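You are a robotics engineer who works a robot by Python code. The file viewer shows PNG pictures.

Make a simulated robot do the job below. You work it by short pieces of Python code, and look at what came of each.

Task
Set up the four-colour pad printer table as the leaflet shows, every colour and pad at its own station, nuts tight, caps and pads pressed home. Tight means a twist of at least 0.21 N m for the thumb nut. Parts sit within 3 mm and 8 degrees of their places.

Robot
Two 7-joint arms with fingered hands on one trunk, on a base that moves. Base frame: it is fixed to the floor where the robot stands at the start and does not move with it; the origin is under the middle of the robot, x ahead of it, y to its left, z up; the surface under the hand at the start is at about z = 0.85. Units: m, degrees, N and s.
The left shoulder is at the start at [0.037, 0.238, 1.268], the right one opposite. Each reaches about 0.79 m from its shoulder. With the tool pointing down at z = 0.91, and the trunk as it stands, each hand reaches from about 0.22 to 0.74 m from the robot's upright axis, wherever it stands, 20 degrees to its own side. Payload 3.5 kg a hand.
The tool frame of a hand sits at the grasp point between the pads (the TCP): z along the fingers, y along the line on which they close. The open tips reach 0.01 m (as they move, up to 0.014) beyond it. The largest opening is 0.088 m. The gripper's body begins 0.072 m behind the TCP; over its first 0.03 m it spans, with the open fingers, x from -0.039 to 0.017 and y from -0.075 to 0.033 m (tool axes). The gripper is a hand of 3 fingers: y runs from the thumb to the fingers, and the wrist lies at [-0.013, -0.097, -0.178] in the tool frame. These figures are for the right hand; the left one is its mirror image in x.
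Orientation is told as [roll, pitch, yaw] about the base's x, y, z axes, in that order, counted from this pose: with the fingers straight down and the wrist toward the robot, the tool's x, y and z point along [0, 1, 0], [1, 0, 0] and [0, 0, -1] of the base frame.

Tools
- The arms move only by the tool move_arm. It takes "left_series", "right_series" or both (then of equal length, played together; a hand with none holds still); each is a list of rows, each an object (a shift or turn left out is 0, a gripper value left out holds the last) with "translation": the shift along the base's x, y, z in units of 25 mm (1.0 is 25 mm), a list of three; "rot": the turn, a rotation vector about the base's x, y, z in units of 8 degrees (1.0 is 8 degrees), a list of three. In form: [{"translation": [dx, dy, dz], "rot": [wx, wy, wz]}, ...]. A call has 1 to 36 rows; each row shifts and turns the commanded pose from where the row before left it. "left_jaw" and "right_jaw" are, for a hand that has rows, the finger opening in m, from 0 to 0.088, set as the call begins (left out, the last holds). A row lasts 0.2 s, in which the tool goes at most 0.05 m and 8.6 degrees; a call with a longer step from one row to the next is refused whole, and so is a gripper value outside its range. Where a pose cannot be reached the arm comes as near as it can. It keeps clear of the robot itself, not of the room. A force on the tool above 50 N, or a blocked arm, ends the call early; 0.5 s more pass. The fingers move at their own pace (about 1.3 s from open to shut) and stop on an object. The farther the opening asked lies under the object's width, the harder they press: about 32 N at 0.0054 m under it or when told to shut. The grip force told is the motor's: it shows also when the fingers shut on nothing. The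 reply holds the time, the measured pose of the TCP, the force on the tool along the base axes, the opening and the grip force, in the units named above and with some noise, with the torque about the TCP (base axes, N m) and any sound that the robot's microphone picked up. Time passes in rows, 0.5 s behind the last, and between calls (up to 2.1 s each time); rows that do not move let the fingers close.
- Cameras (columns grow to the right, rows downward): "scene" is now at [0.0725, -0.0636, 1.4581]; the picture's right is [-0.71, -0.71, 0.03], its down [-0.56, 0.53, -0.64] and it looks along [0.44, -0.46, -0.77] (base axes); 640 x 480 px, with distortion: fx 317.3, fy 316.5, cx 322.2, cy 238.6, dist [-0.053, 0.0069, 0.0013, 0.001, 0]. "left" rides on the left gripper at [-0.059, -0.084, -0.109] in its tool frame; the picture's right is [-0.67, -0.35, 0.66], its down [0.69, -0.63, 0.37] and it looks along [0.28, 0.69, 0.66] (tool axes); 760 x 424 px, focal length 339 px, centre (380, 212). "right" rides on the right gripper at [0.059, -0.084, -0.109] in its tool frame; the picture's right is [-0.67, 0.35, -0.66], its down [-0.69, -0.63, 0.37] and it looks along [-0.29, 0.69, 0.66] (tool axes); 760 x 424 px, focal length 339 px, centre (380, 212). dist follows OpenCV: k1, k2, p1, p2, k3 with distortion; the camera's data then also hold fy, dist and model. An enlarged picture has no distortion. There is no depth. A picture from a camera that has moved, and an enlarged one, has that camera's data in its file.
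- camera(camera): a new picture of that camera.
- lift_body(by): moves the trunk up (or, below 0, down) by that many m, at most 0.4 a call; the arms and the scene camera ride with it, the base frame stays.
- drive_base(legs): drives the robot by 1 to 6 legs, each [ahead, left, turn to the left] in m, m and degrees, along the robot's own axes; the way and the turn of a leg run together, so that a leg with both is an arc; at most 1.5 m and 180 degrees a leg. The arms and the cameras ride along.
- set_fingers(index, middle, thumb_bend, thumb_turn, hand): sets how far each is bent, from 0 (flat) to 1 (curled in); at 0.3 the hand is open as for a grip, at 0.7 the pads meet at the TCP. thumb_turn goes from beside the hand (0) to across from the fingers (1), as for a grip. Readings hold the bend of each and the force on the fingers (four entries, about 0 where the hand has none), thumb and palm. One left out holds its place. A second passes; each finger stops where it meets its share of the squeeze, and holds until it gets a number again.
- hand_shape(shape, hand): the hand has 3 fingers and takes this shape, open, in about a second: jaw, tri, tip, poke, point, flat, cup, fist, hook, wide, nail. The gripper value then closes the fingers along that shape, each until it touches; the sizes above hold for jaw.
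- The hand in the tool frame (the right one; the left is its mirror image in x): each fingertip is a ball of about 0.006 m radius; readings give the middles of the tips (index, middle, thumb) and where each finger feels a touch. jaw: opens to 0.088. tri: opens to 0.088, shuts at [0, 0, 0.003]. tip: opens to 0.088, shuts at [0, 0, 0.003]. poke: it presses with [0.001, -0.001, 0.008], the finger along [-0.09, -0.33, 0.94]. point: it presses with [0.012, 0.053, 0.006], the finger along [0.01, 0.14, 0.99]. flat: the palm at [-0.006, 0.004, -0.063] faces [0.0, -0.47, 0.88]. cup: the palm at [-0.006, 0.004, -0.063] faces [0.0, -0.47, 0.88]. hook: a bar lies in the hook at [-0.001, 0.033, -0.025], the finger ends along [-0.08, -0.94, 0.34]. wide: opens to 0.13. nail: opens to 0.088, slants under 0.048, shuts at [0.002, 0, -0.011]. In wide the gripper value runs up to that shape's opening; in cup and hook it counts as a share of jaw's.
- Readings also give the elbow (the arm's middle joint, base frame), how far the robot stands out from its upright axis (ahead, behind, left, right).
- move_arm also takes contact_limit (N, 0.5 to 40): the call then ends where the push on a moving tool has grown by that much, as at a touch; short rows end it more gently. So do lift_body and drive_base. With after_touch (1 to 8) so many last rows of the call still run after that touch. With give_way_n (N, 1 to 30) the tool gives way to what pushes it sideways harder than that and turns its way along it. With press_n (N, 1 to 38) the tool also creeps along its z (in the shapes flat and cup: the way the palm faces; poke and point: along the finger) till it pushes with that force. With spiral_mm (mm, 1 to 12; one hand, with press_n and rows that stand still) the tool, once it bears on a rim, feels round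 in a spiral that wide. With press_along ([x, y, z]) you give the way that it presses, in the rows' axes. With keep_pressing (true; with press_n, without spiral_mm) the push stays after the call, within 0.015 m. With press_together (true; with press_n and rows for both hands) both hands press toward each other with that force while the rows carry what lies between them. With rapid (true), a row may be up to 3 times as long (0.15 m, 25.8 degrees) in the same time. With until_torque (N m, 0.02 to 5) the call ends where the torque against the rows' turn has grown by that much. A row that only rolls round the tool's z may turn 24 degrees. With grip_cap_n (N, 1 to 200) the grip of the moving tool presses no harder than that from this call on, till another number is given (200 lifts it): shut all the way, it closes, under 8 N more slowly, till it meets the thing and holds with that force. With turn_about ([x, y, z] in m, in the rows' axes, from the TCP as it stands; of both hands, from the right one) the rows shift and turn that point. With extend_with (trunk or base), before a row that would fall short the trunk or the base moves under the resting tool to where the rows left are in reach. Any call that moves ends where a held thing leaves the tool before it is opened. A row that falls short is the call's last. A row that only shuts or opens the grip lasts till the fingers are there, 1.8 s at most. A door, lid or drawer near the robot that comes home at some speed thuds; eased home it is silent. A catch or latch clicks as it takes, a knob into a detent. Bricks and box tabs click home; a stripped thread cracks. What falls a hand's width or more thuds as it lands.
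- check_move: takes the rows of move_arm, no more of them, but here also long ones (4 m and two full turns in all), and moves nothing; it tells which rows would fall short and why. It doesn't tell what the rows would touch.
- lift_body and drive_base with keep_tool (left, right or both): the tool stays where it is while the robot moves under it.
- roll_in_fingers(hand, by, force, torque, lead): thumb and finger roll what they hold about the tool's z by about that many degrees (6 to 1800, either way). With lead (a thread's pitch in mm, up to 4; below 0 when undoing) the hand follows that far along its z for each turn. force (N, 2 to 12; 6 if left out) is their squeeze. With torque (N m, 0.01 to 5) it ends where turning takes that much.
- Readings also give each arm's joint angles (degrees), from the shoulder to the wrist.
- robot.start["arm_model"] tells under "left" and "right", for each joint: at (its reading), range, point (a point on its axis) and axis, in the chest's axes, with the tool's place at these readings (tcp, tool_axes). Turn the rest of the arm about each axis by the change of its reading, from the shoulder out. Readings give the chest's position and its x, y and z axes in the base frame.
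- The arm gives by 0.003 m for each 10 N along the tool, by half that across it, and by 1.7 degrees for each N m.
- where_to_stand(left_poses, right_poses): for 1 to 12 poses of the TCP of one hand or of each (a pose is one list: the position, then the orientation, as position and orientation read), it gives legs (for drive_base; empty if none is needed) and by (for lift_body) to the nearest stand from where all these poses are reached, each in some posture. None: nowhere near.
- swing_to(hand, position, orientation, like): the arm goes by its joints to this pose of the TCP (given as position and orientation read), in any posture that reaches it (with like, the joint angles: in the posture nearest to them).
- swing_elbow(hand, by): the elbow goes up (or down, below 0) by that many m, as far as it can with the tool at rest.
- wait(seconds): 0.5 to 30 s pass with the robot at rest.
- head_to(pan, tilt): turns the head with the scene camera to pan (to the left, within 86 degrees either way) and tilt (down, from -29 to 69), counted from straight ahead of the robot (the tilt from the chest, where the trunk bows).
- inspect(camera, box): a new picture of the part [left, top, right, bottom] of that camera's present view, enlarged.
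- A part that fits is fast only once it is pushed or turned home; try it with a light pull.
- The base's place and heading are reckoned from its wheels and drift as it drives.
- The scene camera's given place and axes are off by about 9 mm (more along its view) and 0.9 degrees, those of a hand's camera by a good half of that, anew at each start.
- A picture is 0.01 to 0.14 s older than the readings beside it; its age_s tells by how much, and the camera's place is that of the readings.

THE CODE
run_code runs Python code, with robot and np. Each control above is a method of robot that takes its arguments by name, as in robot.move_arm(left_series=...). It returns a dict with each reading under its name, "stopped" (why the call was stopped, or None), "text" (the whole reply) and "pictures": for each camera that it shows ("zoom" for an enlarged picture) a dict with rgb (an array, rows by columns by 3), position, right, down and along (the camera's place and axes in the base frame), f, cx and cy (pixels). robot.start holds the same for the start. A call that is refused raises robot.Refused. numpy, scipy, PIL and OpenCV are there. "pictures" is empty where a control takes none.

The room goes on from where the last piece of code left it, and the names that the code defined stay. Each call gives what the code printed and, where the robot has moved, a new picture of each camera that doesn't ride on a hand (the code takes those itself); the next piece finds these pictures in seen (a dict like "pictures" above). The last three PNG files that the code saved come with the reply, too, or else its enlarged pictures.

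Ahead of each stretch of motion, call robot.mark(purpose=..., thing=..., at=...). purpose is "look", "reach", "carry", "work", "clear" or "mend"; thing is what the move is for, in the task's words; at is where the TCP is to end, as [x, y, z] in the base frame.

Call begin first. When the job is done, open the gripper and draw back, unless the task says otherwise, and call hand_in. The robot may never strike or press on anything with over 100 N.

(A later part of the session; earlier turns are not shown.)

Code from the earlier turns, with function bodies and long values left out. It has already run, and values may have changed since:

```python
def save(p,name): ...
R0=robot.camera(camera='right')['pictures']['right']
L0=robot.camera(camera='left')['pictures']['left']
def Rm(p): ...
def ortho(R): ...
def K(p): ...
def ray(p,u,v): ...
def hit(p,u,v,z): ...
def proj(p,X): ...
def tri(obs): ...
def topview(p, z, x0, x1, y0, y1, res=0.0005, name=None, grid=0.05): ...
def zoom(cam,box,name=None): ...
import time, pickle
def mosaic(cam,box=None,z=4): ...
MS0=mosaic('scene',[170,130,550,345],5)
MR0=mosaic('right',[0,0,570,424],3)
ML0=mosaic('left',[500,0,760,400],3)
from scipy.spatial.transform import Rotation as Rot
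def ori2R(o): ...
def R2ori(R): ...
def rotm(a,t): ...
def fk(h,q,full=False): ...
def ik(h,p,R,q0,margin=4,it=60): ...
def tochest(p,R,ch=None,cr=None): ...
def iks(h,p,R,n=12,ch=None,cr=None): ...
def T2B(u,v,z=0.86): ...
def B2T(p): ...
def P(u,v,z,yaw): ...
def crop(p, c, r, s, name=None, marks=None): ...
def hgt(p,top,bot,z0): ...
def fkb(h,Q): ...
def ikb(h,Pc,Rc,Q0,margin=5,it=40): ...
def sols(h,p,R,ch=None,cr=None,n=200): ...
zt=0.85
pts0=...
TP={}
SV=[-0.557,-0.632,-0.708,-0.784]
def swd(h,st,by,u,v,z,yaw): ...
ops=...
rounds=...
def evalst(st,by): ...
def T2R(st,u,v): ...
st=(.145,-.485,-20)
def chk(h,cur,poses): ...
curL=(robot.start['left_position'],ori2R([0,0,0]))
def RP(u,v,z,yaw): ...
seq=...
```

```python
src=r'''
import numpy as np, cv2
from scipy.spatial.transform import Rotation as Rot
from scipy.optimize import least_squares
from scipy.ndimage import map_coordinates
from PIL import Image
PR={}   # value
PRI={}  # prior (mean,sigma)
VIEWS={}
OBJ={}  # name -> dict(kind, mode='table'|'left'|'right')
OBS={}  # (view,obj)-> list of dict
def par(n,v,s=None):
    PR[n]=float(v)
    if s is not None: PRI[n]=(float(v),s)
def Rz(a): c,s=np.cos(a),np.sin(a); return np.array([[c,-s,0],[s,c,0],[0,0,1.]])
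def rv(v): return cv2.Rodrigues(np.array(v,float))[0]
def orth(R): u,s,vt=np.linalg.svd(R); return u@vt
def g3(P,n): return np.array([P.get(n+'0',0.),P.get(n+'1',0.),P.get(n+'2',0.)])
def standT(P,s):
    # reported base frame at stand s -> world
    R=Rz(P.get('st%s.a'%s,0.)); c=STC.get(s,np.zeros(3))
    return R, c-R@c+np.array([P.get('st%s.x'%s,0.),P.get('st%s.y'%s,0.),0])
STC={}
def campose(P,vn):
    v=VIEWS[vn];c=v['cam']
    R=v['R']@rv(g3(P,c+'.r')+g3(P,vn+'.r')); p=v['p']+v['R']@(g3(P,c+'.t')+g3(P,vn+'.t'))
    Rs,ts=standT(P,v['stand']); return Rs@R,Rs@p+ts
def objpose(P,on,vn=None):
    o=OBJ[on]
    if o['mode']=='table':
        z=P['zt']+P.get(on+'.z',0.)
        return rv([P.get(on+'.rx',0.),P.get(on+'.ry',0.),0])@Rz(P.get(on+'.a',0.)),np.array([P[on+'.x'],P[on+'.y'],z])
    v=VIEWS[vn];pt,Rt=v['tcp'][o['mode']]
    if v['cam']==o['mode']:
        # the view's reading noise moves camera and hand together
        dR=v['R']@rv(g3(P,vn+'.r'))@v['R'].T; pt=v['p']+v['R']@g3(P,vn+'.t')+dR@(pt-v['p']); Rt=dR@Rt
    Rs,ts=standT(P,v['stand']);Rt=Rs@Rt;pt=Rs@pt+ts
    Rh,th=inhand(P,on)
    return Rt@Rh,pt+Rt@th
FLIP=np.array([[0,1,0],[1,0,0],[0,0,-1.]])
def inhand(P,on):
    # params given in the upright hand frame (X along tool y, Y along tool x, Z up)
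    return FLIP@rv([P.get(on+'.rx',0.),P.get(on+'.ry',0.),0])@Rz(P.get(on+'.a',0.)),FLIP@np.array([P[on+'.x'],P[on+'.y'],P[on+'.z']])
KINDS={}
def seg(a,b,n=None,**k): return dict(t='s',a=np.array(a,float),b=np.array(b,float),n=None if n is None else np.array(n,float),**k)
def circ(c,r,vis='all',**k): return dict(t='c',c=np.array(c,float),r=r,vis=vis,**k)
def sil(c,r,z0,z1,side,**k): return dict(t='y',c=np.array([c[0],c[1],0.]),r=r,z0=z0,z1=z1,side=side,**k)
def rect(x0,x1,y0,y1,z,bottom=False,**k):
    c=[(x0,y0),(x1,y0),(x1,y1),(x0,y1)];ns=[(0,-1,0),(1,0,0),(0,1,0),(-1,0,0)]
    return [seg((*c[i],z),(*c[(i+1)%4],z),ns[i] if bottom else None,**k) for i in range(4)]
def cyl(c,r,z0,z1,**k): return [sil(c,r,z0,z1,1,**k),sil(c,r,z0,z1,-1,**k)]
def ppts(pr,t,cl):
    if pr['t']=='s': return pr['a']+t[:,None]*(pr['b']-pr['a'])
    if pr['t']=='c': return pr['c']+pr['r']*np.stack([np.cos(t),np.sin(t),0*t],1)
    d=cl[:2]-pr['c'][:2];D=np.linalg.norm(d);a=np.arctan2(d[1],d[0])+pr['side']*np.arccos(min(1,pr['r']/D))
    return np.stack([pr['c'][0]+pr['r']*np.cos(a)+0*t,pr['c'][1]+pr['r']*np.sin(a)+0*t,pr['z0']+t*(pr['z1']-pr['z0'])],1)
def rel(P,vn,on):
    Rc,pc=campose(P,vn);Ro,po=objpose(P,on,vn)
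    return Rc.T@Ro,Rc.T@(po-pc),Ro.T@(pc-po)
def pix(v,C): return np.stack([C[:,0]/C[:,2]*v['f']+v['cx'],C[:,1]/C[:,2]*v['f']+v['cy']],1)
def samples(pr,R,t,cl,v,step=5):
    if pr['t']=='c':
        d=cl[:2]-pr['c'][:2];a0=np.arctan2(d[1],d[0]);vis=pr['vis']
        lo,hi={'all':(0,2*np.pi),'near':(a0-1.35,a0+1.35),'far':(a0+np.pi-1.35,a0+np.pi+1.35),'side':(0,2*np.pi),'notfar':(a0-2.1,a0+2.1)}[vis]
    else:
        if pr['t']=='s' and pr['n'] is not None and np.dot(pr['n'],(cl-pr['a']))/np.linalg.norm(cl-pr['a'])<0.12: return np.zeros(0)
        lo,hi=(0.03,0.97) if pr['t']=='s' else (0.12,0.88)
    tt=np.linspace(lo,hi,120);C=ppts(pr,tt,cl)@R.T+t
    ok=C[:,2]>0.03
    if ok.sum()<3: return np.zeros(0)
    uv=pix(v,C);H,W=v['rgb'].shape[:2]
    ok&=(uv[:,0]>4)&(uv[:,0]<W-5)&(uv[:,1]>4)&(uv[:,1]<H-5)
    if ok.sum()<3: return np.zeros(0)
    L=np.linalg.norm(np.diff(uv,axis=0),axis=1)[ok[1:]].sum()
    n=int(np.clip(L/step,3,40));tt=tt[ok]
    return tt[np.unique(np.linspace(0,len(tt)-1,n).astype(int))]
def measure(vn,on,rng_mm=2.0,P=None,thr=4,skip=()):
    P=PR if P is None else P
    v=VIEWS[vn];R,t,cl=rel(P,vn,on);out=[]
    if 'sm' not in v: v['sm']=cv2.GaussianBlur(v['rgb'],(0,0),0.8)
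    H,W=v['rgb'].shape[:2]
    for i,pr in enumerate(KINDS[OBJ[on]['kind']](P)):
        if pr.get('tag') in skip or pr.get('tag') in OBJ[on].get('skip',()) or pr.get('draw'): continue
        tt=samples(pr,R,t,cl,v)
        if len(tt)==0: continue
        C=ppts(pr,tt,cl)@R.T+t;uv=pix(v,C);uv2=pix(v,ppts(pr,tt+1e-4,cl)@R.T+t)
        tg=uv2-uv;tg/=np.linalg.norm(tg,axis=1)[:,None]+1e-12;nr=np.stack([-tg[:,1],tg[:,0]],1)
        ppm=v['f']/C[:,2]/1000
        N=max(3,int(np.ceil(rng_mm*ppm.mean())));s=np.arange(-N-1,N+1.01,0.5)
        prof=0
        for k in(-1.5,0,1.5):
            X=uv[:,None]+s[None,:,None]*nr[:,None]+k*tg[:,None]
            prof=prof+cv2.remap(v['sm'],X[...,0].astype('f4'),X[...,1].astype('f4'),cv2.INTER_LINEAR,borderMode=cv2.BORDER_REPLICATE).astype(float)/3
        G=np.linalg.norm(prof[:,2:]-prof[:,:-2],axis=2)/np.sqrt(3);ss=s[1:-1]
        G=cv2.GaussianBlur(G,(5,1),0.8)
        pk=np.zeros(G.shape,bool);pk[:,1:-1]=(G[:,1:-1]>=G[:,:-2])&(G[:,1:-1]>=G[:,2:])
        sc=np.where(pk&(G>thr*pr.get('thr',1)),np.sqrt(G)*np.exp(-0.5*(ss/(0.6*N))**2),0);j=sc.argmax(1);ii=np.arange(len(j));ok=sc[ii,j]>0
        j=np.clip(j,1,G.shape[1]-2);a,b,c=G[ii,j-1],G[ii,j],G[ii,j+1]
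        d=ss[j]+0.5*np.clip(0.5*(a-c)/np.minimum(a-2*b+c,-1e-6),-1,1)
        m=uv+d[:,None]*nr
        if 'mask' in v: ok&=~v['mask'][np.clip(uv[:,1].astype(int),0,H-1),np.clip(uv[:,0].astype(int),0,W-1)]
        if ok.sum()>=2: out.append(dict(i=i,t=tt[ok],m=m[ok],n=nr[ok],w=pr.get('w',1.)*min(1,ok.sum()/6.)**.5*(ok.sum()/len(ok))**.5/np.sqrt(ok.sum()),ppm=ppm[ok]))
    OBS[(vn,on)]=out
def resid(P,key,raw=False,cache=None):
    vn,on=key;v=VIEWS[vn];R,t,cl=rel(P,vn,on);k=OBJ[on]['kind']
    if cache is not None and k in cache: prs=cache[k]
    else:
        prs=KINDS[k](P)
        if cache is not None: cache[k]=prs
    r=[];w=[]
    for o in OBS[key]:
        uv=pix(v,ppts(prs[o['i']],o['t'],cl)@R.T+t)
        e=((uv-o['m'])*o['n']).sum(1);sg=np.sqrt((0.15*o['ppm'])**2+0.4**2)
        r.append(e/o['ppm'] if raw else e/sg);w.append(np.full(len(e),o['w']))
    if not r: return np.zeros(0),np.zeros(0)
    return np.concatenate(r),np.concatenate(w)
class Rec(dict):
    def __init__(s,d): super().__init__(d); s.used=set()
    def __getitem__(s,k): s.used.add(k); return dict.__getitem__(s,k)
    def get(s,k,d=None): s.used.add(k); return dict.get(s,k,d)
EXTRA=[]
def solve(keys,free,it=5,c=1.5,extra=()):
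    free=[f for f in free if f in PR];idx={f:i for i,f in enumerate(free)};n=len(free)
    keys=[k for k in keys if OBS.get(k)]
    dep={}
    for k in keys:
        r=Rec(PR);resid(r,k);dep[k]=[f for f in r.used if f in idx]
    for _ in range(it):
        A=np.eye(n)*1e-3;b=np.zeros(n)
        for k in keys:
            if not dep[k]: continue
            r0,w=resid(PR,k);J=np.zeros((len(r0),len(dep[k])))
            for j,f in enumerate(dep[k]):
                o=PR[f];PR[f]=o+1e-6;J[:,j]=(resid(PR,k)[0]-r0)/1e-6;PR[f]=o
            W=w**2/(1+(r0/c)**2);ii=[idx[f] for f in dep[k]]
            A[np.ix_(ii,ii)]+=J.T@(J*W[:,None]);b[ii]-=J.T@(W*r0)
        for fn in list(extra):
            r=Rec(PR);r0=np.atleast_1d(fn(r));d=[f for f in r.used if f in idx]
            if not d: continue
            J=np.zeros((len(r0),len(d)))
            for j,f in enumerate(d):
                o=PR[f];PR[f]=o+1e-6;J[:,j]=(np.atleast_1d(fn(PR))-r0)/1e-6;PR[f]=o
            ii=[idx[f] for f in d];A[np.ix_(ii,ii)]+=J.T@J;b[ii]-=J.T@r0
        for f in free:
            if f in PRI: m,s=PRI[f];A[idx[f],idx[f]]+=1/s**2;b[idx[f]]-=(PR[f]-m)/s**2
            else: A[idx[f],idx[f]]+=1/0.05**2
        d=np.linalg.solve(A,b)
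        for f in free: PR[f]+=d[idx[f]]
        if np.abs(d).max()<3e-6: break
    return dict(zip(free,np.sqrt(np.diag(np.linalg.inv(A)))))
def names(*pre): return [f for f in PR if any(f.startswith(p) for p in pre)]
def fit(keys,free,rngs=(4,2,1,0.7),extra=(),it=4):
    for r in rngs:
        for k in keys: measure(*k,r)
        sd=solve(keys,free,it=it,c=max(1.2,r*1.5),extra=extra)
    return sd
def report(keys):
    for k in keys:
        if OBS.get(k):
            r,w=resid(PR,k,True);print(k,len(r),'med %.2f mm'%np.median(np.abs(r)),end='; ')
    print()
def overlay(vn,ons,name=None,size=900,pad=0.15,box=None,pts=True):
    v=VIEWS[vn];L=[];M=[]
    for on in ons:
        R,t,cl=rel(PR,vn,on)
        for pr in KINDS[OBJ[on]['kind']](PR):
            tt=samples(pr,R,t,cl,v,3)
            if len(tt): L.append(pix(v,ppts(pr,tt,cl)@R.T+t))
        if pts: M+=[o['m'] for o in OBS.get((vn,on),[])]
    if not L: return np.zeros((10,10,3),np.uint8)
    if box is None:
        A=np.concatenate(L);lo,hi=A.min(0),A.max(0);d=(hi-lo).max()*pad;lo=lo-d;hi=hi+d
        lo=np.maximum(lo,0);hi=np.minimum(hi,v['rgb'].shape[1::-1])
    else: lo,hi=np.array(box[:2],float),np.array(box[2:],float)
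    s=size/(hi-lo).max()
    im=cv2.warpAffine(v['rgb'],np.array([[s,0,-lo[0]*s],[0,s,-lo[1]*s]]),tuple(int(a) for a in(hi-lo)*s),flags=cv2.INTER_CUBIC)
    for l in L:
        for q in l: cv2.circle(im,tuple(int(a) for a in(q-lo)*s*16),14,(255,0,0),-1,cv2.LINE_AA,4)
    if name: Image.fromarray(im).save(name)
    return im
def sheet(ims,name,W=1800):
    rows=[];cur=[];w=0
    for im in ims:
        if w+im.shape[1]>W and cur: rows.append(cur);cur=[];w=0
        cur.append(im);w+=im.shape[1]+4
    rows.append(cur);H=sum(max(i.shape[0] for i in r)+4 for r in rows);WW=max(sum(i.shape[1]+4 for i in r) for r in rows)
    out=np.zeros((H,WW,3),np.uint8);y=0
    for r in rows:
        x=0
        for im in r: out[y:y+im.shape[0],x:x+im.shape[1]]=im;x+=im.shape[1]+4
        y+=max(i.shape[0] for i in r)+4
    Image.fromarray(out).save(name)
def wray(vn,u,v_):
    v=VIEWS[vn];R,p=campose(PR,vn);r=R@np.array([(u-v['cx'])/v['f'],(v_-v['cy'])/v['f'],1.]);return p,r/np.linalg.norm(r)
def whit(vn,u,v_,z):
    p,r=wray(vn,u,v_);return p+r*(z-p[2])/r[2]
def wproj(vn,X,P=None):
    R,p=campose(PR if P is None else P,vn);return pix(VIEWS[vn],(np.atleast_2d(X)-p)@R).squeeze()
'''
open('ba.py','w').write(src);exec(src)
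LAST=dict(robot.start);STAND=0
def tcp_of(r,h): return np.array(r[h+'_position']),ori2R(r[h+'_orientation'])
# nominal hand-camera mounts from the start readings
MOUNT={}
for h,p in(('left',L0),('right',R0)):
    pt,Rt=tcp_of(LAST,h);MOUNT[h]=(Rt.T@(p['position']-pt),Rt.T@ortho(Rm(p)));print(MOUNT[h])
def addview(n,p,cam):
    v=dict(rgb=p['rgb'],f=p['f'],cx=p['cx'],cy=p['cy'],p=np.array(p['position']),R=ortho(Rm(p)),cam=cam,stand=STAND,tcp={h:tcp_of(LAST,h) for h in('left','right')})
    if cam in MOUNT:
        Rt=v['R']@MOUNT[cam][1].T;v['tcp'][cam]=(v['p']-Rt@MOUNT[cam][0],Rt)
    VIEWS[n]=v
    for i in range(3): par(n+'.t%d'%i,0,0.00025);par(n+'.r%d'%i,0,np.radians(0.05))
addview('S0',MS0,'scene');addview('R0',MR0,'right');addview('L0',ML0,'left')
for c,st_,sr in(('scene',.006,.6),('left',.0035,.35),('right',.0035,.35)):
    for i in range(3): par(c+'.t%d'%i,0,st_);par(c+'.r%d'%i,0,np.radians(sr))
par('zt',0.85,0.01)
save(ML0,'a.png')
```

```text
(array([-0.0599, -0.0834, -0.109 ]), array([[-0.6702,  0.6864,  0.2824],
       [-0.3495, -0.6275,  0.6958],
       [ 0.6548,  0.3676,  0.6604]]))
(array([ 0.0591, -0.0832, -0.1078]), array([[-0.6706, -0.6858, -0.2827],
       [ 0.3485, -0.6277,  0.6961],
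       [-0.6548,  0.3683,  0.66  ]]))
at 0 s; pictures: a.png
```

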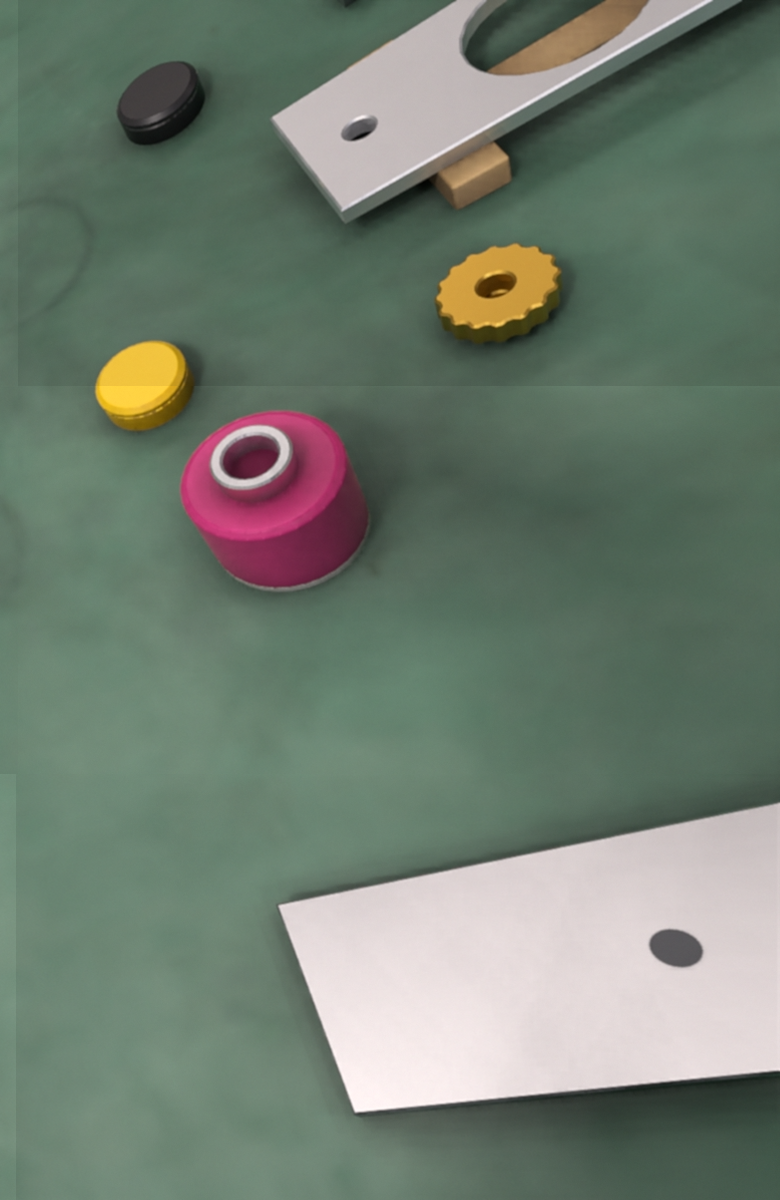

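```python
MOUNT['left']=(np.array([-0.059,-0.084,-0.109]),ortho(np.array([[-0.6704,0.6861,0.2825],[-0.349,-0.6276,0.696],[0.6548,0.368,0.6602]])))
MOUNT['right']=(np.array([0.059,-0.084,-0.109]),ortho(np.array([[-0.6704,-0.6861,-0.2825],[0.349,-0.6276,0.696],[-0.6548,0.368,0.6602]])))
LM={'y1':(dict(S0=(128,919),R0=(131,33),L0=(278,905)),1),'y2':(dict(S0=(140,1040),L0=(356,1112)),1),'yd':(dict(S0=(326,920),R0=(116,252),L0=(676,947)),1),
'yh1':(dict(S0=(401,860.5),R0=(251,355)),1),'yh2':(dict(S0=(418,935),R0=(80,366)),1),
'cm':(dict(S0=(175,615),R0=(622,97),L0=(251,457)),0),'n1':(dict(S0=(346,553),R0=(787,333),L0=(495,285)),0),
'b1':(dict(S0=(305,435),R0=(933,304),L0=(359,128)),0),'b2':(dict(S0=(261,409),R0=(957,269),L0=(273,118)),0),'b3':(dict(S0=(283,483),R0=(868,278),L0=(343,210)),0),
'cy':(dict(S0=(131,559),R0=(741,137),L0=(141,379)),0),'ck':(dict(S0=(198,359),R0=(1000,232),L0=(158,94)),0),
'm1':(dict(S0=(958,716),R0=(620,1162)),1),'m2':(dict(S0=(991,779),R0=(478,1256)),1),'m3':(dict(S0=(722,765),R0=(484,793)),1),'m4':(dict(S0=(761,867),R0=(242,879)),1),
'k1':(dict(S0=(662,467),R0=(981,677)),1),'k2':(dict(S0=(727,449),R0=(1023,750)),1),'k3':(dict(S0=(724,628),R0=(745,772)),1),'k4':(dict(S0=(829,596),R0=(827,910)),1),
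'c1':(dict(S0=(490,245),R0=(1202,497)),1),'c2':(dict(S0=(509,281),R0=(1168,514)),1),'uy':(dict(S0=(545,575),R0=(755,503)),0)}
par('pl.T',0.009,0.002)
ex=[]
for k,(o,flat) in LM.items():
    X=whit('S0',*o['S0'],0.86)
    for i in range(3): par('lm.%s.%d'%(k,i),X[i])
    def fn(P,k=k,o=o,flat=flat):
        X=g3(P,'lm.%s.'%k)
        r=np.concatenate([(wproj(vn,X,P)-uv)/1.2 for vn,uv in o.items()])
        return np.r_[r,(X[2]-P['zt']-P['pl.T'])/0.0002] if flat else r
    ex.append(fn)
CAL=names('scene.','left.','right.')
sd=solve([],names('lm.')+CAL+['zt'],it=8,extra=ex)
for c in('scene','left','right'): print(c,g3(PR,c+'.t')*1e3,np.degrees(g3(PR,c+'.r')),[round(sd[c+'.t%d'%i]*1e3,1) for i in range(3)])
print(PR['zt'],sd['zt'])
for k,f in zip(LM,ex): print(k,g3(PR,'lm.%s.'%k),np.round(f(PR),1))
```

```text
scene [-2.5465  3.9718 -1.2274] [ 0.7539 -0.6623 -0.5867] [np.float64(3.1), np.float64(2.9), np.float64(4.3)]
left [2.4585 0.7629 0.4372] [0.2661 0.1671 0.2285] [np.float64(2.6), np.float64(2.4), np.float64(2.5)]
right [ 2.7314 -1.559  -0.8277] [ 0.2813 -0.0655  0.1719] [np.float64(2.5), np.float64(2.7), np.float64(2.3)]
0.8486401254015774 0.004213617129154413
y1 [ 0.4703 -0.0937  0.8576] [-0.1 -0.4 -0.3 -0.5  0.4 -0.4 -0.3]
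y2 [ 0.4201 -0.0708  0.8576] [ 0.2 -0.2 -0.1  0.1 -0. ]
yd [ 0.4135 -0.1518  0.8577] [ 0.1  1.2  0.5  0.3 -0.2  0.1  0.4]
yh1 [ 0.4157 -0.1906  0.8577] [-0.1  0.5  0.2  0.   0.1]
yh2 [ 0.3827 -0.1756  0.8576] [ 0. -0. -0. -0. -0.]
cm [ 0.5614 -0.1811  0.8991] [-0.1  0.2  0.1 -0.1  0.1 -0. ]
n1 [ 0.5727 -0.2705  0.8612] [ 0.1 -0.3 -0.4  0.2 -0.1 -0.1]
b1 [ 0.65   -0.2986  0.8667] [-0.4 -0.3  0.1  0.1  0.2  0.2]
b2 [ 0.6825 -0.2928  0.8664] [-0.3 -0.7 -0.7  0.4  0.1 -0.1]
b3 [ 0.6299 -0.2722  0.8655] [-0.3 -0.5 -0.3  0.2  0.1  0.1]
cy [ 0.6413 -0.1926  0.8595] [ 0.5  0.1  0.3 -0.2 -0.2  0.3]
ck [ 0.7445 -0.2909  0.8594] [ 0.   1.3  0.8 -0.3 -0.1 -0.3]
m1 [ 0.3032 -0.4196  0.8576] [ 0.1  0.3  0.1 -0.1  0. ]
m2 [ 0.2707 -0.4042  0.8577] [-1.1  0.7  0.4  0.6  0.1]
m3 [ 0.3584 -0.3235  0.8576] [ 0.6 -1.3 -0.6 -0.3 -0.2]
m4 [ 0.3087 -0.3     0.8576] [ 0.5  0.1  0.  -0.3 -0. ]
k1 [ 0.5137 -0.4246  0.8576] [ 0.3  0.2  0.1 -0.3 -0. ]
k2 [ 0.5005 -0.4579  0.8576] [-0.3  0.4  0.3  0.2  0. ]
k3 [ 0.414  -0.376   0.8576] [ 0.2  0.1  0.1 -0.1 -0. ]
k4 [ 0.3943 -0.4271  0.8576] [-0.3 -0.9 -0.5  0.3 -0.1]
c1 [ 0.7194 -0.4704  0.8576] [ 0.2 -0.4 -0.4 -0.1 -0. ]
c2 [ 0.6854 -0.4582  0.8576] [ 0.3 -0.  -0.  -0.3 -0. ]
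uy [ 0.4694 -0.3158  0.898 ] [-0.1 -0.2 -0.1  0.1]
at 0 s; pictures: none, as the robot has not moved
```

```python
for n,v in {'pl.L':.12,'pl.W':.055,'pl.hx':.009,'pl.hs':.018,'pl.hr':.004,
 'bar.L':.385,'bar.W':.057,'bar.T':.006,'bar.R':.0225,'bar.hr':.0045,'pitch':.077,'posts':.172,
 'bs.T':.012,'bs.W':.195,'bs.f':.09,'bs.b':.115,'bs.pr':.003,'bs.ph':.008,'bs.r0':.076,'bs.r1':.038,'bs.rW':.15,'bs.rT':.01,'bs.su':.057,'bs.sr':.005,'bs.sh':.009,'bs.pu':.078,'bs.Pr':.009,'bs.Ph':.02,'bs.tr':.004,'bs.th':.045,
 'cup.R':.021,'cup.H':.042,'cup.nr':.01,'cup.ni':.007,'cup.nh':.05,'cap.R':.0155,'cap.H':.011,'nut.R':.0145,'nut.H':.012,'nut.hr':.0045,'pad.R':.0195,'pad.H':.01}.items(): par(n,v,0.004)
def k_plate(P):
    L,W,T=P['pl.L']/2,P['pl.W']/2,P['pl.T']
    return rect(-L,L,-W,W,T,tag='top')+rect(-L,L,-W,W,0,True,tag='bot',w=.5)+[circ((-L+P['pl.hx'],s*P['pl.hs'],T),P['pl.hr'],tag='hole') for s in(1,-1)]
def k_bar(P):
    L,W,T=P['bar.L']/2,P['bar.W']/2,P['bar.T']
    return rect(-W,W,-L,L,T,tag='top')+rect(-W,W,-L,L,0,True,tag='bot',w=.5)+[circ((0,s*P['pitch'],T),P['bar.R'],tag='big') for s in(1.5,.5,-.5,-1.5)]+[circ((0,s*P['posts'],T),P['bar.hr'],tag='hole') for s in(1,-1)]
def k_base(P):
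    T=P['bs.T'];o=rect(-P['bs.f'],P['bs.b'],-P['bs.W'],P['bs.W'],T,tag='top',thr=.6)+rect(-P['bs.f'],P['bs.b'],-P['bs.W'],P['bs.W'],0,True,tag='bot',w=.4,thr=.6)
    Z=T+P['bs.rT']
    o+=rect(-P['bs.r0'],-P['bs.r1'],-P['bs.rW'],P['bs.rW'],Z,tag='rail')+rect(-P['bs.r0'],-P['bs.r1'],-P['bs.rW'],P['bs.rW'],T,True,tag='railb',w=.5)
    for i,s in enumerate((1.5,.5,-.5,-1.5)):
        y=s*P['pitch']
        for e in(1,-1):
            c=(0,y+e*P['pl.hs']);o+=cyl(c,P['bs.pr'],T,T+P['bs.ph'],tag='pin%d'%(i+1),w=.6)+[circ((*c,T),P['bs.pr'],'near',tag='pin%d'%(i+1),w=.6),circ((*c,T+P['bs.ph']),P['bs.pr']*.85,'far',tag='pin%d'%(i+1),w=.4)]
        c=(-P['bs.su'],y);o+=cyl(c,P['bs.sr'],Z,Z+P['bs.sh'],tag='stud%d'%(i+1),w=.6)+[circ((*c,Z),P['bs.sr'],'near',tag='stud%d'%(i+1)),circ((*c,Z+P['bs.sh']),P['bs.sr']*.9,'far',tag='stud%d'%(i+1),w=.4)]
    for e,n in((1,'L'),(-1,'R')):
        c=(P['bs.pu'],e*P['posts']);h=T+P['bs.Ph']
        o+=cyl(c,P['bs.Pr'],T,h,tag='post'+n,w=.7)+[circ((*c,T),P['bs.Pr'],'near',tag='post'+n),circ((*c,h),P['bs.Pr'],'notfar',tag='post'+n,w=.6)]
        o+=cyl(c,P['bs.tr'],h+.008,T+P['bs.th'],tag='thr'+n,w=.7)+[circ((*c,T+P['bs.th']),P['bs.tr']*.85,'far',tag='thr'+n,w=.6)]
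    return o
def k_cup(P):
    R,H=P['cup.R'],P['cup.H']
    return cyl((0,0),R,0,H,tag='body')+[circ((0,0,0),R,'near',tag='bot',w=.5),circ((0,0,H),R-.0005,'far',tag='sh',w=.4),circ((0,0,P['cup.nh']),P['cup.nr'],'far',tag='neck'),circ((0,0,P['cup.nh']),P['cup.ni'],tag='neck')]
def k_cap(P):
    R,H=P['cap.R'],P['cap.H']
    return cyl((0,0),R,0,H,tag='body',w=.6)+[circ((0,0,0),R,'near',tag='bot'),circ((0,0,H),R-.0005,'far',tag='top')]
def k_nut(P):
    R,H=P['nut.R'],P['nut.H']
    return [circ((0,0,0),R,'near',tag='bot',w=.5),circ((0,0,H),R,'far',tag='top',w=.6),circ((0,0,H),P['nut.hr'],tag='hole')]+cyl((0,0),R,0,H,tag='body',w=.3)
def k_pad(P):
    R,H=P['pad.R'],P['pad.H']
    return cyl((0,0),R,0,H,tag='body',w=.6)+[circ((0,0,0),R,'near',tag='bot'),circ((0,0,H),R,'near',tag='top')]
KINDS.update(plate=k_plate,bar=k_bar,base=k_base,cup=k_cup,cap=k_cap,nut=k_nut,pad=k_pad)
def mkobj(n,kind,x,y,a=None,z=None,mode='table',**k):
    OBJ[n]=dict(kind=kind,mode=mode,**k);par(n+'.x',x);par(n+'.y',y)
    if a is not None: par(n+'.a',a)
    if z is not None: par(n+'.z',z)
def plate_from(n,vn,h1,h2,far):
    z=PR['zt']+PR['pl.T'];a,b,c=[whit(vn,*q,z) for q in(h1,h2,far)]
    m=(a+b)/2;d=c-m;d/=np.linalg.norm(d);cen=m+d*(PR['pl.L']/2-PR['pl.hx']);mkobj(n,'plate',cen[0],cen[1],np.arctan2(d[1],d[0]))
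plate_from('Y','S0',(401,860.5),(418,935),(134,979));plate_from('M','S0',(958,716),(991,779),(741.5,815))
plate_from('K','S0',(662,467),(727,449),(777,612));plate_from('C','S0',(490,245),(509,281),(313,314))
zt=PR['zt']
a,b=whit('S0',305,435,zt+.0175),whit('S0',897,281,zt+.0175);print('bar holes',np.linalg.norm(a-b));m=(a+b)/2;d=a-b
mkobj('B','bar',m[0],m[1],np.arctan2(d[1],d[0])-np.pi/2,0.0115)
a,b=whit('S0',1262,378,zt+.012),whit('S0',1637,266,zt+.012);m=(a+b)/2;d=a-b;print('pins',np.linalg.norm(d))
mkobj('P','base',m[0],m[1],np.arctan2(d[1],d[0])-np.pi/2)
Ro,po=objpose(PR,'P')
for k in('baseFL','baseFR','baseBR','pin1','pin2','pin3','stud1','stud4','postR','postL'):
    a,b,h=pts0[k];print(k,Ro.T@(whit('S0',a,b,zt+h)-po))
for q in[(1281,418),(1326,468),(1766,327),(1715,285)]: print('rail',Ro.T@(whit('S0',*q,zt+.023)-po))
print(hgt(MS0,(1326,468),(1321,482),.862),hgt(MS0,(1257,522),(1253,540),.85),hgt(MS0,(1604,160),(1596,177),.862),hgt(MS0,(1621,125),(1596,177),.862),hgt(MS0,(1363,411),(1360,423),.872),hgt(MS0,(1264,370),(1262,378),.862))
for k in pts0:
    kind={'nut':'nut','cup':'cup','cap':'cap','pad':'pad'}.get(k[:3])
    if kind:
        X=whit('S0',*pts0[k][:2],zt+{'nut':.012,'cup':.05,'cap':.011,'pad':.01}[kind]);mkobj('o'+k,kind,X[0],X[1])
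```

```text
bar holes 0.3407195279524688
pins 0.2671365011023819
baseFL [-0.0895  0.1972  0.012 ]
baseFR [-0.0905 -0.1916  0.012 ]
baseBR [ 0.1174 -0.1895  0.012 ]
pin1 [-0.      0.1336  0.012 ]
pin2 [-0.0001  0.0977  0.012 ]
pin3 [-0.      0.0568  0.012 ]
stud1 [-0.0582  0.115   0.024 ]
stud4 [-0.0583 -0.116   0.024 ]
postR [ 0.0792 -0.1723  0.012 ]
postL [0.0781 0.1725 0.012 ]
rail [-0.0388  0.1512  0.023 ]
rail [-0.0783  0.1507  0.023 ]
rail [-0.0785 -0.1499  0.023 ]
rail [-0.0393 -0.15    0.023 ]
0.010322358081074956 0.013189715329234186 0.012578563356432038 0.03783370108069517 0.008331446511130824 0.005797512149699147
at 0 s; pictures: none, as the robot has not moved
```

```python
for n,v in {'bs.Ph':.013,'bs.th':.038,'bs.ph':.006,'bs.sh':.008,'bs.r0':.078,'bs.r1':.039,'bs.su':.058,'bs.b':.117,'bs.pu':.079}.items(): par(n,v,0.003)
def mask(vn,polys):
    v=VIEWS[vn];m=v.get('mask',np.zeros(v['rgb'].shape[:2],bool)).astype(np.uint8)
    for p in polys: cv2.fillPoly(m,[np.array(p,np.int32)],1)
    v['mask']=m>0
mask('S0',[[(795,310),(815,170),(1030,0),(1500,0),(1350,165),(1160,280),(1150,295),(1060,320),(1065,445),(1010,445),(945,210),(880,220),(860,300)]])
mask('R0',[[(1140,620),(1450,440),(1710,440),(1710,1070),(1620,940),(1240,1125),(930,1272),(860,1272),(870,1170),(1130,980),(1190,890),(1290,740),(1190,705)]])
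K0=[('S0',o) for o in OBJ]+[('R0',o) for o in('Y','M','K','C','B','onut1','ocupM','ocupY','ocapY','ocapC','ocapK','opadG')]+[('L0',o) for o in('Y','B','onut1','ocupM','ocapY','ocapK')]
def objp(*ons): return [f for f in PR if f.split('.')[0] in ons]
DIMS=names('pl.','bar.','bs.','cup.','cap.','nut.','pad.','pitch','posts')
t=time.time()
sd=fit(K0,objp(*OBJ),rngs=(4,2.5))
sd=fit(K0,objp(*OBJ)+DIMS,rngs=(2.5,1.5,1.2))
sd=fit(K0,objp(*OBJ)+DIMS+CAL+['zt'],rngs=(1.2,1))
print(time.time()-t);report(K0)
def showdims(): print({d:round(PR[d]*1e3,1) for d in DIMS})
def showcal():
    for c in('scene','left','right'): print(c,g3(PR,c+'.t')*1e3,np.degrees(g3(PR,c+'.r')),[float(round(sd.get(c+'.t%d'%i,0)*1e3,1)) for i in range(3)])
    print('zt',PR['zt'],sd.get('zt'))
showdims();showcal()
overlay('S0',list(OBJ),'a.png',1900,box=(60,60,1900,1080));overlay('R0',[k[1] for k in K0 if k[0]=='R0'],'b.png',1400,box=(0,0,1300,1272))
```

```text
12.424087285995483
('S0', 'Y') 184 med 0.23 mm; ('S0', 'M') 141 med 0.22 mm; ('S0', 'K') 152 med 0.16 mm; ('S0', 'C') 125 med 0.25 mm; ('S0', 'B') 308 med 0.07 mm; ('S0', 'P') 539 med 0.15 mm; ('S0', 'onut1') 41 med 0.30 mm; ('S0', 'onut2') 35 med 0.30 mm; ('S0', 'ocupM') 95 med 0.14 mm; ('S0', 'ocupY') 91 med 0.13 mm; ('S0', 'ocupC') 89 med 0.13 mm; ('S0', 'ocupK') 67 med 0.22 mm; ('S0', 'ocapY') 37 med 0.09 mm; ('S0', 'ocapC') 41 med 0.12 mm; ('S0', 'ocapM') 30 med 0.06 mm; ('S0', 'ocapK') 33 med 0.07 mm; ('S0', 'opadO') 37 med 0.12 mm; ('S0', 'opadR') 37 med 0.15 mm; ('S0', 'opadG') 28 med 0.10 mm; ('S0', 'opadW') 28 med 0.09 mm; ('R0', 'Y') 173 med 0.14 mm; ('R0', 'M') 182 med 0.10 mm; ('R0', 'K') 160 med 0.17 mm; ('R0', 'C') 123 med 0.34 mm; ('R0', 'B') 251 med 0.09 mm; ('R0', 'onut1') 45 med 0.24 mm; ('R0', 'ocupM') 115 med 0.14 mm; ('R0', 'ocupY')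 126 med 0.09 mm; ('R0', 'ocapY') 41 med 0.10 mm; ('R0', 'ocapC') 69 med 0.17 mm; ('R0', 'ocapK') 32 med 0.11 mm; ('R0', 'opadG') 25 med 0.15 mm; ('L0', 'Y') 120 med 0.14 mm; ('L0', 'B') 177 med 0.09 mm; ('L0', 'onut1') 66 med 0.29 mm; ('L0', 'ocupM') 141 med 0.12 mm; ('L0', 'ocapY') 48 med 0.06 mm; ('L0', 'ocapK') 45 med 0.08 mm; 
{'pl.T': np.float64(9.0), 'pl.L': np.float64(120.7), 'pl.W': np.float64(55.9), 'pl.hx': np.float64(9.1), 'pl.hs': np.float64(18.1), 'pl.hr': np.float64(3.6), 'bar.L': np.float64(378.5), 'bar.W': np.float64(58.7), 'bar.T': np.float64(6.7), 'bar.R': np.float64(23.2), 'bar.hr': np.float64(4.7), 'pitch': np.float64(76.7), 'posts': np.float64(171.6), 'bs.T': np.float64(16.1), 'bs.W': np.float64(196.3), 'bs.f': np.float64(90.4), 'bs.b': np.float64(120.4), 'bs.pr': np.float64(2.8), 'bs.ph': np.float64(5.4), 'bs.r0': np.float64(79.1), 'bs.r1': np.float64(38.8), 'bs.rW': np.float64(151.3), 'bs.rT': np.float64(12.4), 'bs.su': np.float64(58.6), 'bs.sr': np.float64(4.8), 'bs.sh': np.float64(6.1), 'bs.pu': np.float64(78.4), 'bs.Pr': np.float64(10.0), 'bs.Ph': np.float64(17.0), 'bs.tr': np.float64(3.2), 'bs.th': np.float64(38.3), 'cup.R': np.float64(22.6), 'cup.H': np.float64(40.4), 'cup.nr': np.float64(10.9), 'cup.ni': np.float64(7.5), 'cup.nh': np.float64(51.1), 'cap.R': np.float64(16.1), 'cap.H': np.float64(12.2), 'nut.R': np.float64(14.3), 'nut.H': np.float64(13.4), 'nut.hr': np.float64(4.5), 'pad.R': np.float64(21.5), 'pad.H': np.float64(10.2)}
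scene [-2.2835  6.2553 -2.6905] [ 1.0064 -0.6357 -0.554 ] [2.6, 2.4, 3.0]
left [ 1.7496 -0.3448  0.8834] [0.2383 0.2378 0.1321] [2.4, 2.3, 2.4]
right [ 2.6826 -0.8486 -0.9412] [0.3442 0.2202 0.0847] [2.3, 2.4, 2.3]
zt 0.8466113947038997 0.003121179840400438
at 0 s; pictures: a.png, b.png
```

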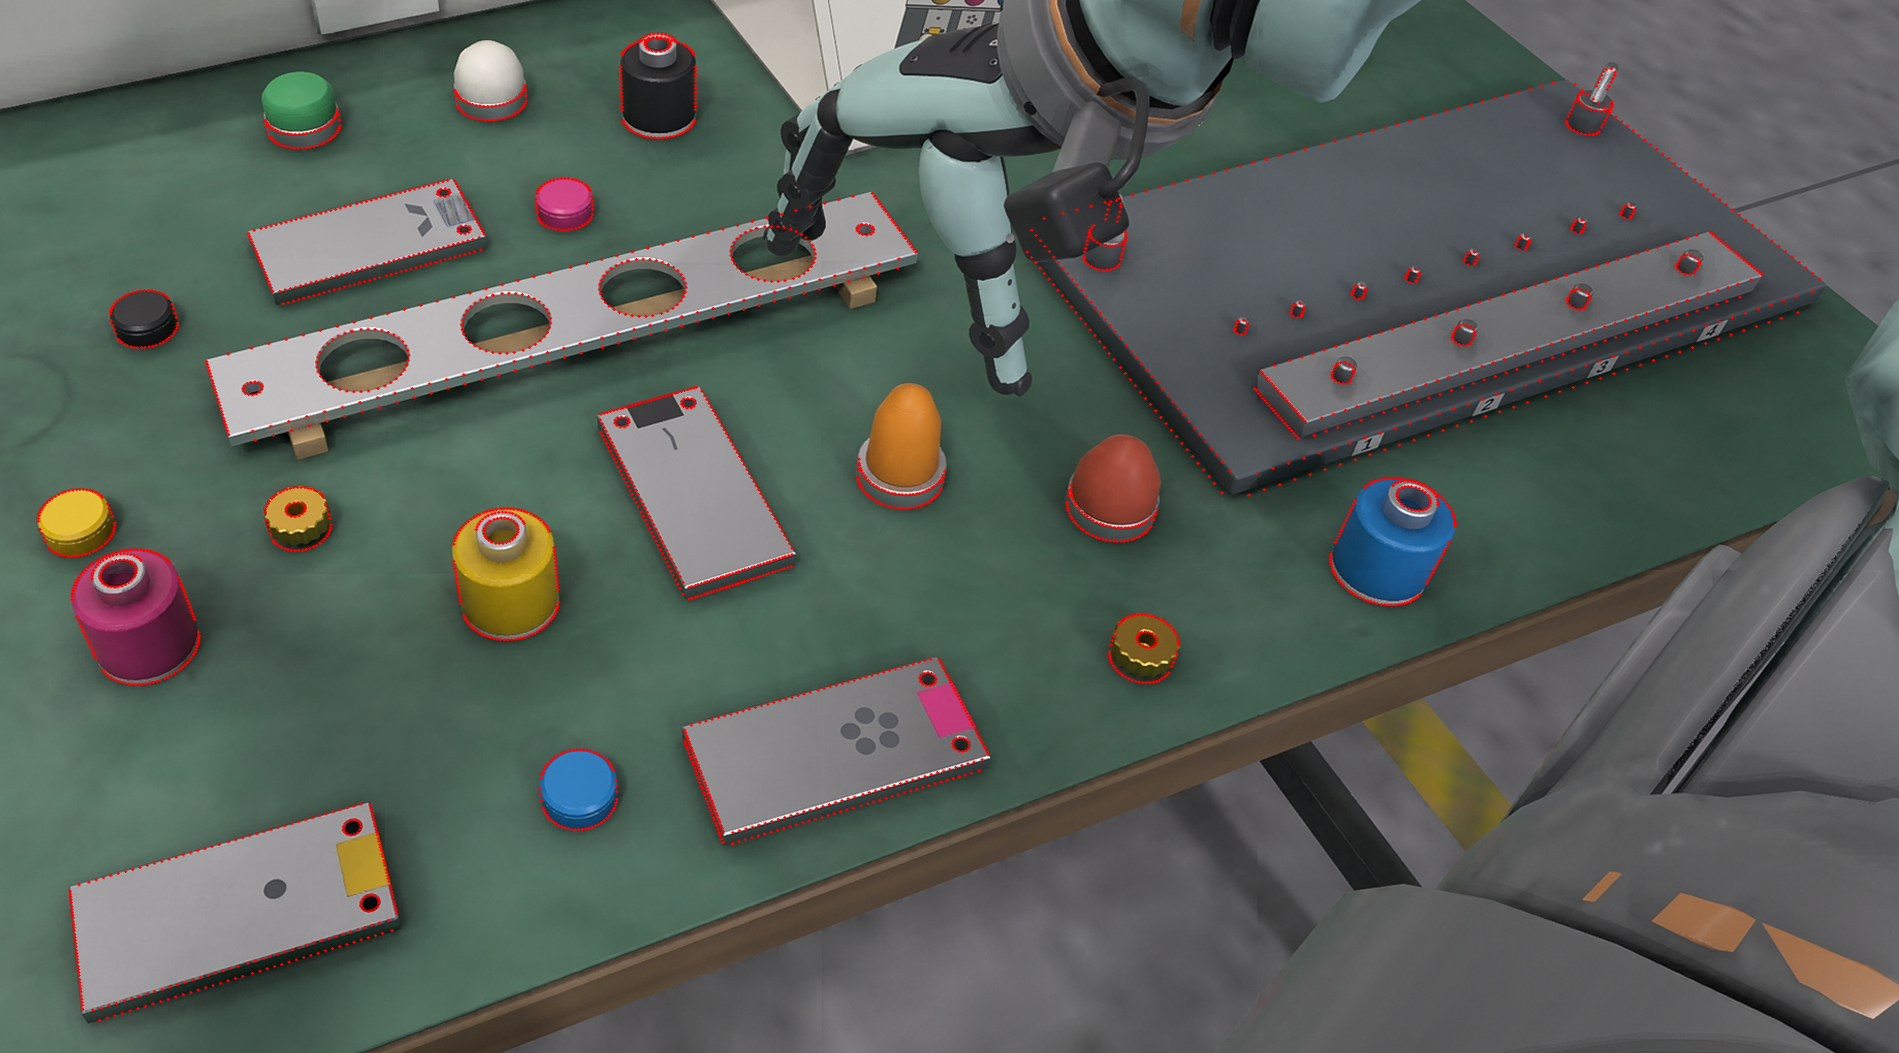

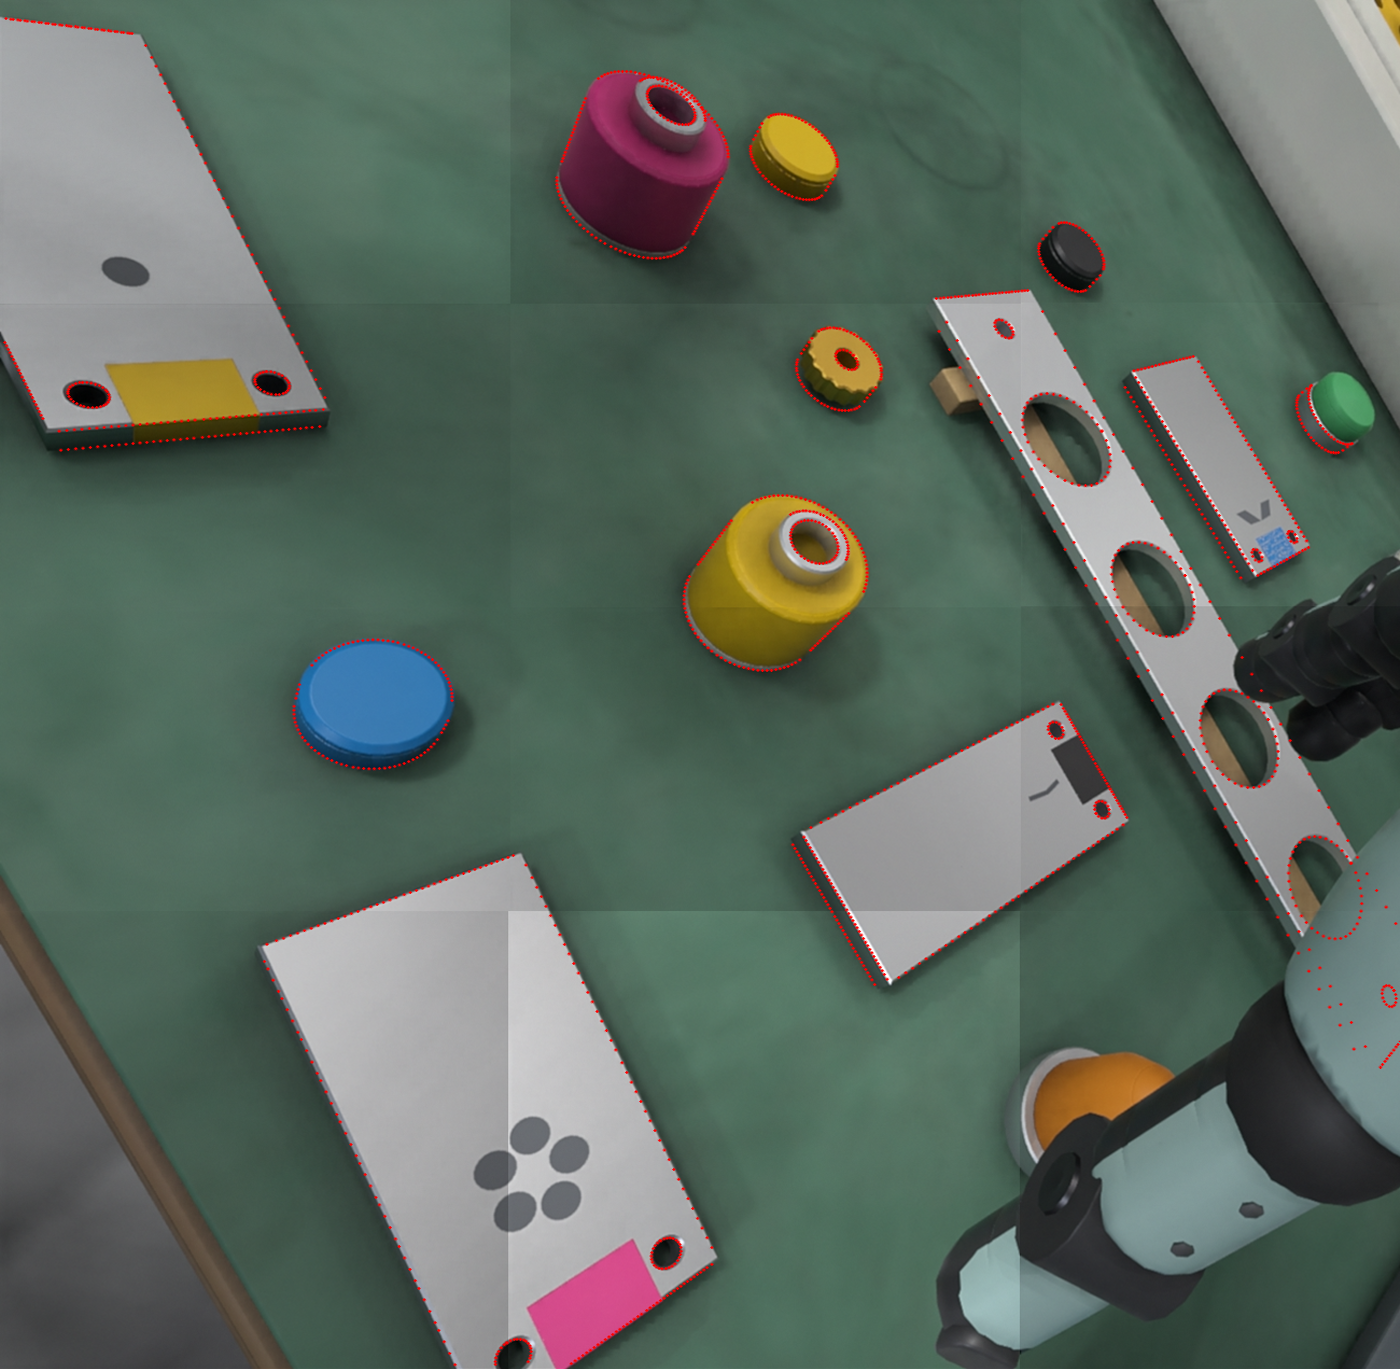

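```python
from scipy.spatial.transform import Slerp
def Ry(yaw): return ori2R([0,0,yaw])
def yaw_of(R): return R2ori(R)[2]
def dense(p0,R0,way,blend=0.04):
    Ps=[np.array(p0,float)]+[np.array(w[0],float) for w in way]
    Rs=[R0]
    for w in way: Rs.append(Rs[-1] if w[1] is None else (Ry(w[1]) if np.isscalar(w[1]) else w[1]))
    n=len(Ps)-1;T=np.linspace(0,n,n*200+1)
    Pd=np.stack([np.interp(T,np.arange(n+1),np.array(Ps)[:,i]) for i in range(3)],1)
    for k in range(1,n):
        l0,l1=np.linalg.norm(Ps[k]-Ps[k-1]),np.linalg.norm(Ps[k+1]-Ps[k])
        if min(l0,l1)<1e-4 or blend<=0: continue
        f0,f1=min(.45,blend/l0),min(.45,blend/l1);A=Ps[k]+(Ps[k-1]-Ps[k])*f0;B=Ps[k]+(Ps[k+1]-Ps[k])*f1
        m=(T>=k-f0)&(T<=k+f1);s=np.where(T[m]<k,0.5*(T[m]-k+f0)/f0,0.5+0.5*(T[m]-k)/f1)[:,None]
        Pd[m]=(1-s)**2*A+2*s*(1-s)*Ps[k]+s**2*B
    Rd=Slerp(np.arange(n+1),Rot.from_matrix(np.array(Rs)))(T)
    return Pd,Rd
def mkrows(p0,R0,way,v=0.042,w=7.5,blend=0.04,n=None,ease=True):
    Pd,Rd=dense(p0,R0,way,blend)
    ds=np.maximum(np.linalg.norm(np.diff(Pd,axis=0),axis=1)/v,np.degrees((Rd[1:]*Rd[:-1].inv()).magnitude())/w)+1e-9
    S=np.r_[0,np.cumsum(ds)]
    def prof(n):
        a=np.ones(n)
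        if ease and n>=3: a[0]=.55;a[-1]=.35
        if ease and n>=5: a[-2]=.7
        return a
    if n is None:
        n=1
        while prof(n).sum()<S[-1]: n+=1
    c=np.r_[0,np.cumsum(prof(n))];c=c/c[-1]*S[-1]
    idx=np.interp(c,S,np.arange(len(S)));i0=np.minimum(idx.astype(int),len(S)-2);fr=(idx-i0)[:,None]
    Pk=Pd[i0]*(1-fr)+Pd[i0+1]*fr;Rk=Rot.from_rotvec((Rd[i0+1]*Rd[i0].inv()).as_rotvec()*fr)*Rd[i0]
    return [{'translation':[float(a) for a in(Pk[i+1]-Pk[i])/0.025],'rot':[float(a) for a in np.degrees((Rk[i+1]*Rk[i].inv()).as_rotvec())/8]} for i in range(n)]
LOG=[]
def upd(r,hs=(),quiet=False):
    LAST.update({k:v for k,v in r.items() if k!='pictures'});LOG.append({k:v for k,v in r.items() if k!='pictures'})
    if not quiet:
        first=[l for l in r['text'].split('\n') if l.split(':')[0] not in robot.start]
        print('t',r.get('time_s'),'stopped',r['stopped'],first,'chest',r.get('chest position'))
        for h in hs: print(' ',h,r[h+'_position'],r[h+'_orientation'],'F',r[h+'_contact_force'],'T',r[h+'_wrist_torque'],'w',r[h+'_width'],'grip',r[h+'_finger_force'],'\n    q',r[h+'_joint angles'],'elbow',r[h+'_elbow'],'\n    tips',r[h+'_fingertips'],r[h+'_finger forces'])
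    return r
def now(h):
    p=robot.camera(camera=h)['pictures'][h];Rt=ortho(Rm(p))@MOUNT[h][1].T
    return np.array(p['position'])-Rt@MOUNT[h][0],Rt
def plan(h,way,**k): return mkrows(*now(h),way,**k)
def check(h,rows): print(len(rows),'rows:',robot.check_move(**{h+'_series':rows})['text'].split('\n')[0])
def run(h,rows,jaw=None,**k):
    if jaw is not None: k[h+'_jaw']=jaw
    return upd(robot.move_arm(**{h+'_series':rows},**k),[h])
def OP(n): return objpose(PR,n)[1]
def OA(n): return np.degrees(PR[n+'.a'])
for o in OBJ: print(o,OP(o),OA(o) if o+'.a' in PR else '')
print(now('left')[0],LAST['left_position'])
pY=OP('Y');aY=OA('Y')-90
rows=plan('left',[([pY[0],pY[1],0.915],aY)])
check('left',rows+[{'translation':[0,0,-1.1]}]*2)
```

```text
Y [ 0.4219 -0.1375  0.8466] 65.82151521568828
M [ 0.309  -0.3676  0.8466] 64.93936140076096
K [ 0.4617 -0.4255  0.8466] 158.9568267180941
C [ 0.7232 -0.4189  0.8466] 70.89549461012264
B [ 0.5904 -0.46    0.8588] -21.21250986633959
P [ 0.2893 -0.8339  0.8466] -21.160109560791856
onut1 [ 0.5748 -0.2718  0.8466] 
onut2 [ 0.2483 -0.5082  0.8466] 
ocupM [ 0.5641 -0.182   0.8466] 
ocupY [ 0.4711 -0.3174  0.8466] 
ocupC [ 0.2014 -0.6357  0.8466] 
ocupK [ 0.7044 -0.6232  0.8466] 
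ocapY [ 0.6451 -0.1937  0.8466] 
ocapC [ 0.3689 -0.2726  0.8466] 
ocapM [ 0.6718 -0.5201  0.8466] 
ocapK [ 0.749  -0.2922  0.8466] 
opadO [ 0.3996 -0.5101  0.8466] 
opadR [ 0.3138 -0.5711  0.8466] 
opadG [ 0.8412 -0.4557  0.8466] 
opadW [ 0.7868 -0.5573  0.8466] 
[ 0.4636 -0.046   1.097 ] [0.463, -0.0451, 1.0971]
9 rows: every row is in reach
at 0 s; pictures: scene
```

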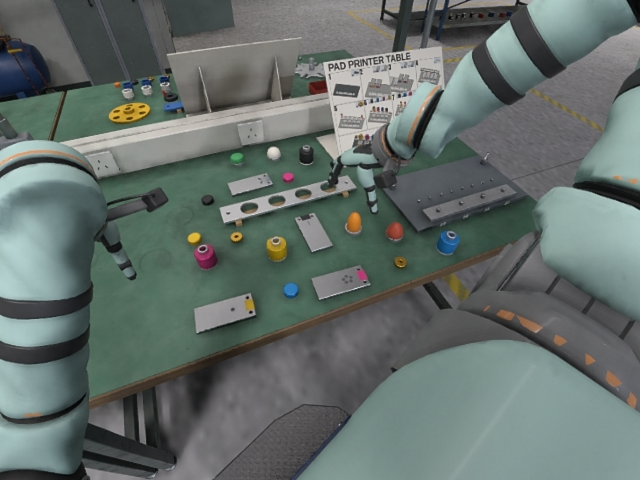

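```python
robot.mark(purpose='reach',thing='yellow plate',at=[float(pY[0]),float(pY[1]),0.861])
run('left',rows,jaw=0.072)
def snap(n,cam,z=2,box=None):
    if z==1 and cam!='scene': p=robot.camera(camera=cam)['pictures'][cam]
    else: p=mosaic(cam,box,z)
    addview(n,p,cam);return p
p=snap('L1','left',2);save(p,'a.png');print(now('left'))
```

```text
t 1.9 stopped None ["left joints allow a turn about the tool's z of: [110.0, -40.0]"] chest [-0.0158, -0.0021, 1.2627]
  left [0.4228, -0.1366, 0.9156] [-0.1, 0.2, -24.1] F [-0.2, 0.2, 0.5] T [0.02, -0.04, 0.03] w 0.0726 grip 0.0 
    q [52.7, 3.5, -63.4, 84.9, 43.7, -92.1, 84.4] elbow [0.265, 0.1962, 1.0738] 
    tips [[-0.0051, 0.0426, 0.004], [0.0088, 0.0419, 0.0029], [0.0, -0.0427, 0.0032]] [0.0, 0.0, 0.0, 0.0, 0.1, 0.0]
(array([ 0.4224, -0.1356,  0.9151]), array([[ 0.4066,  0.9136, -0.0043],
       [ 0.9136, -0.4066,  0.0032],
       [ 0.0012, -0.0052, -1.    ]]))
at 2 s; pictures: scene, a.png
```

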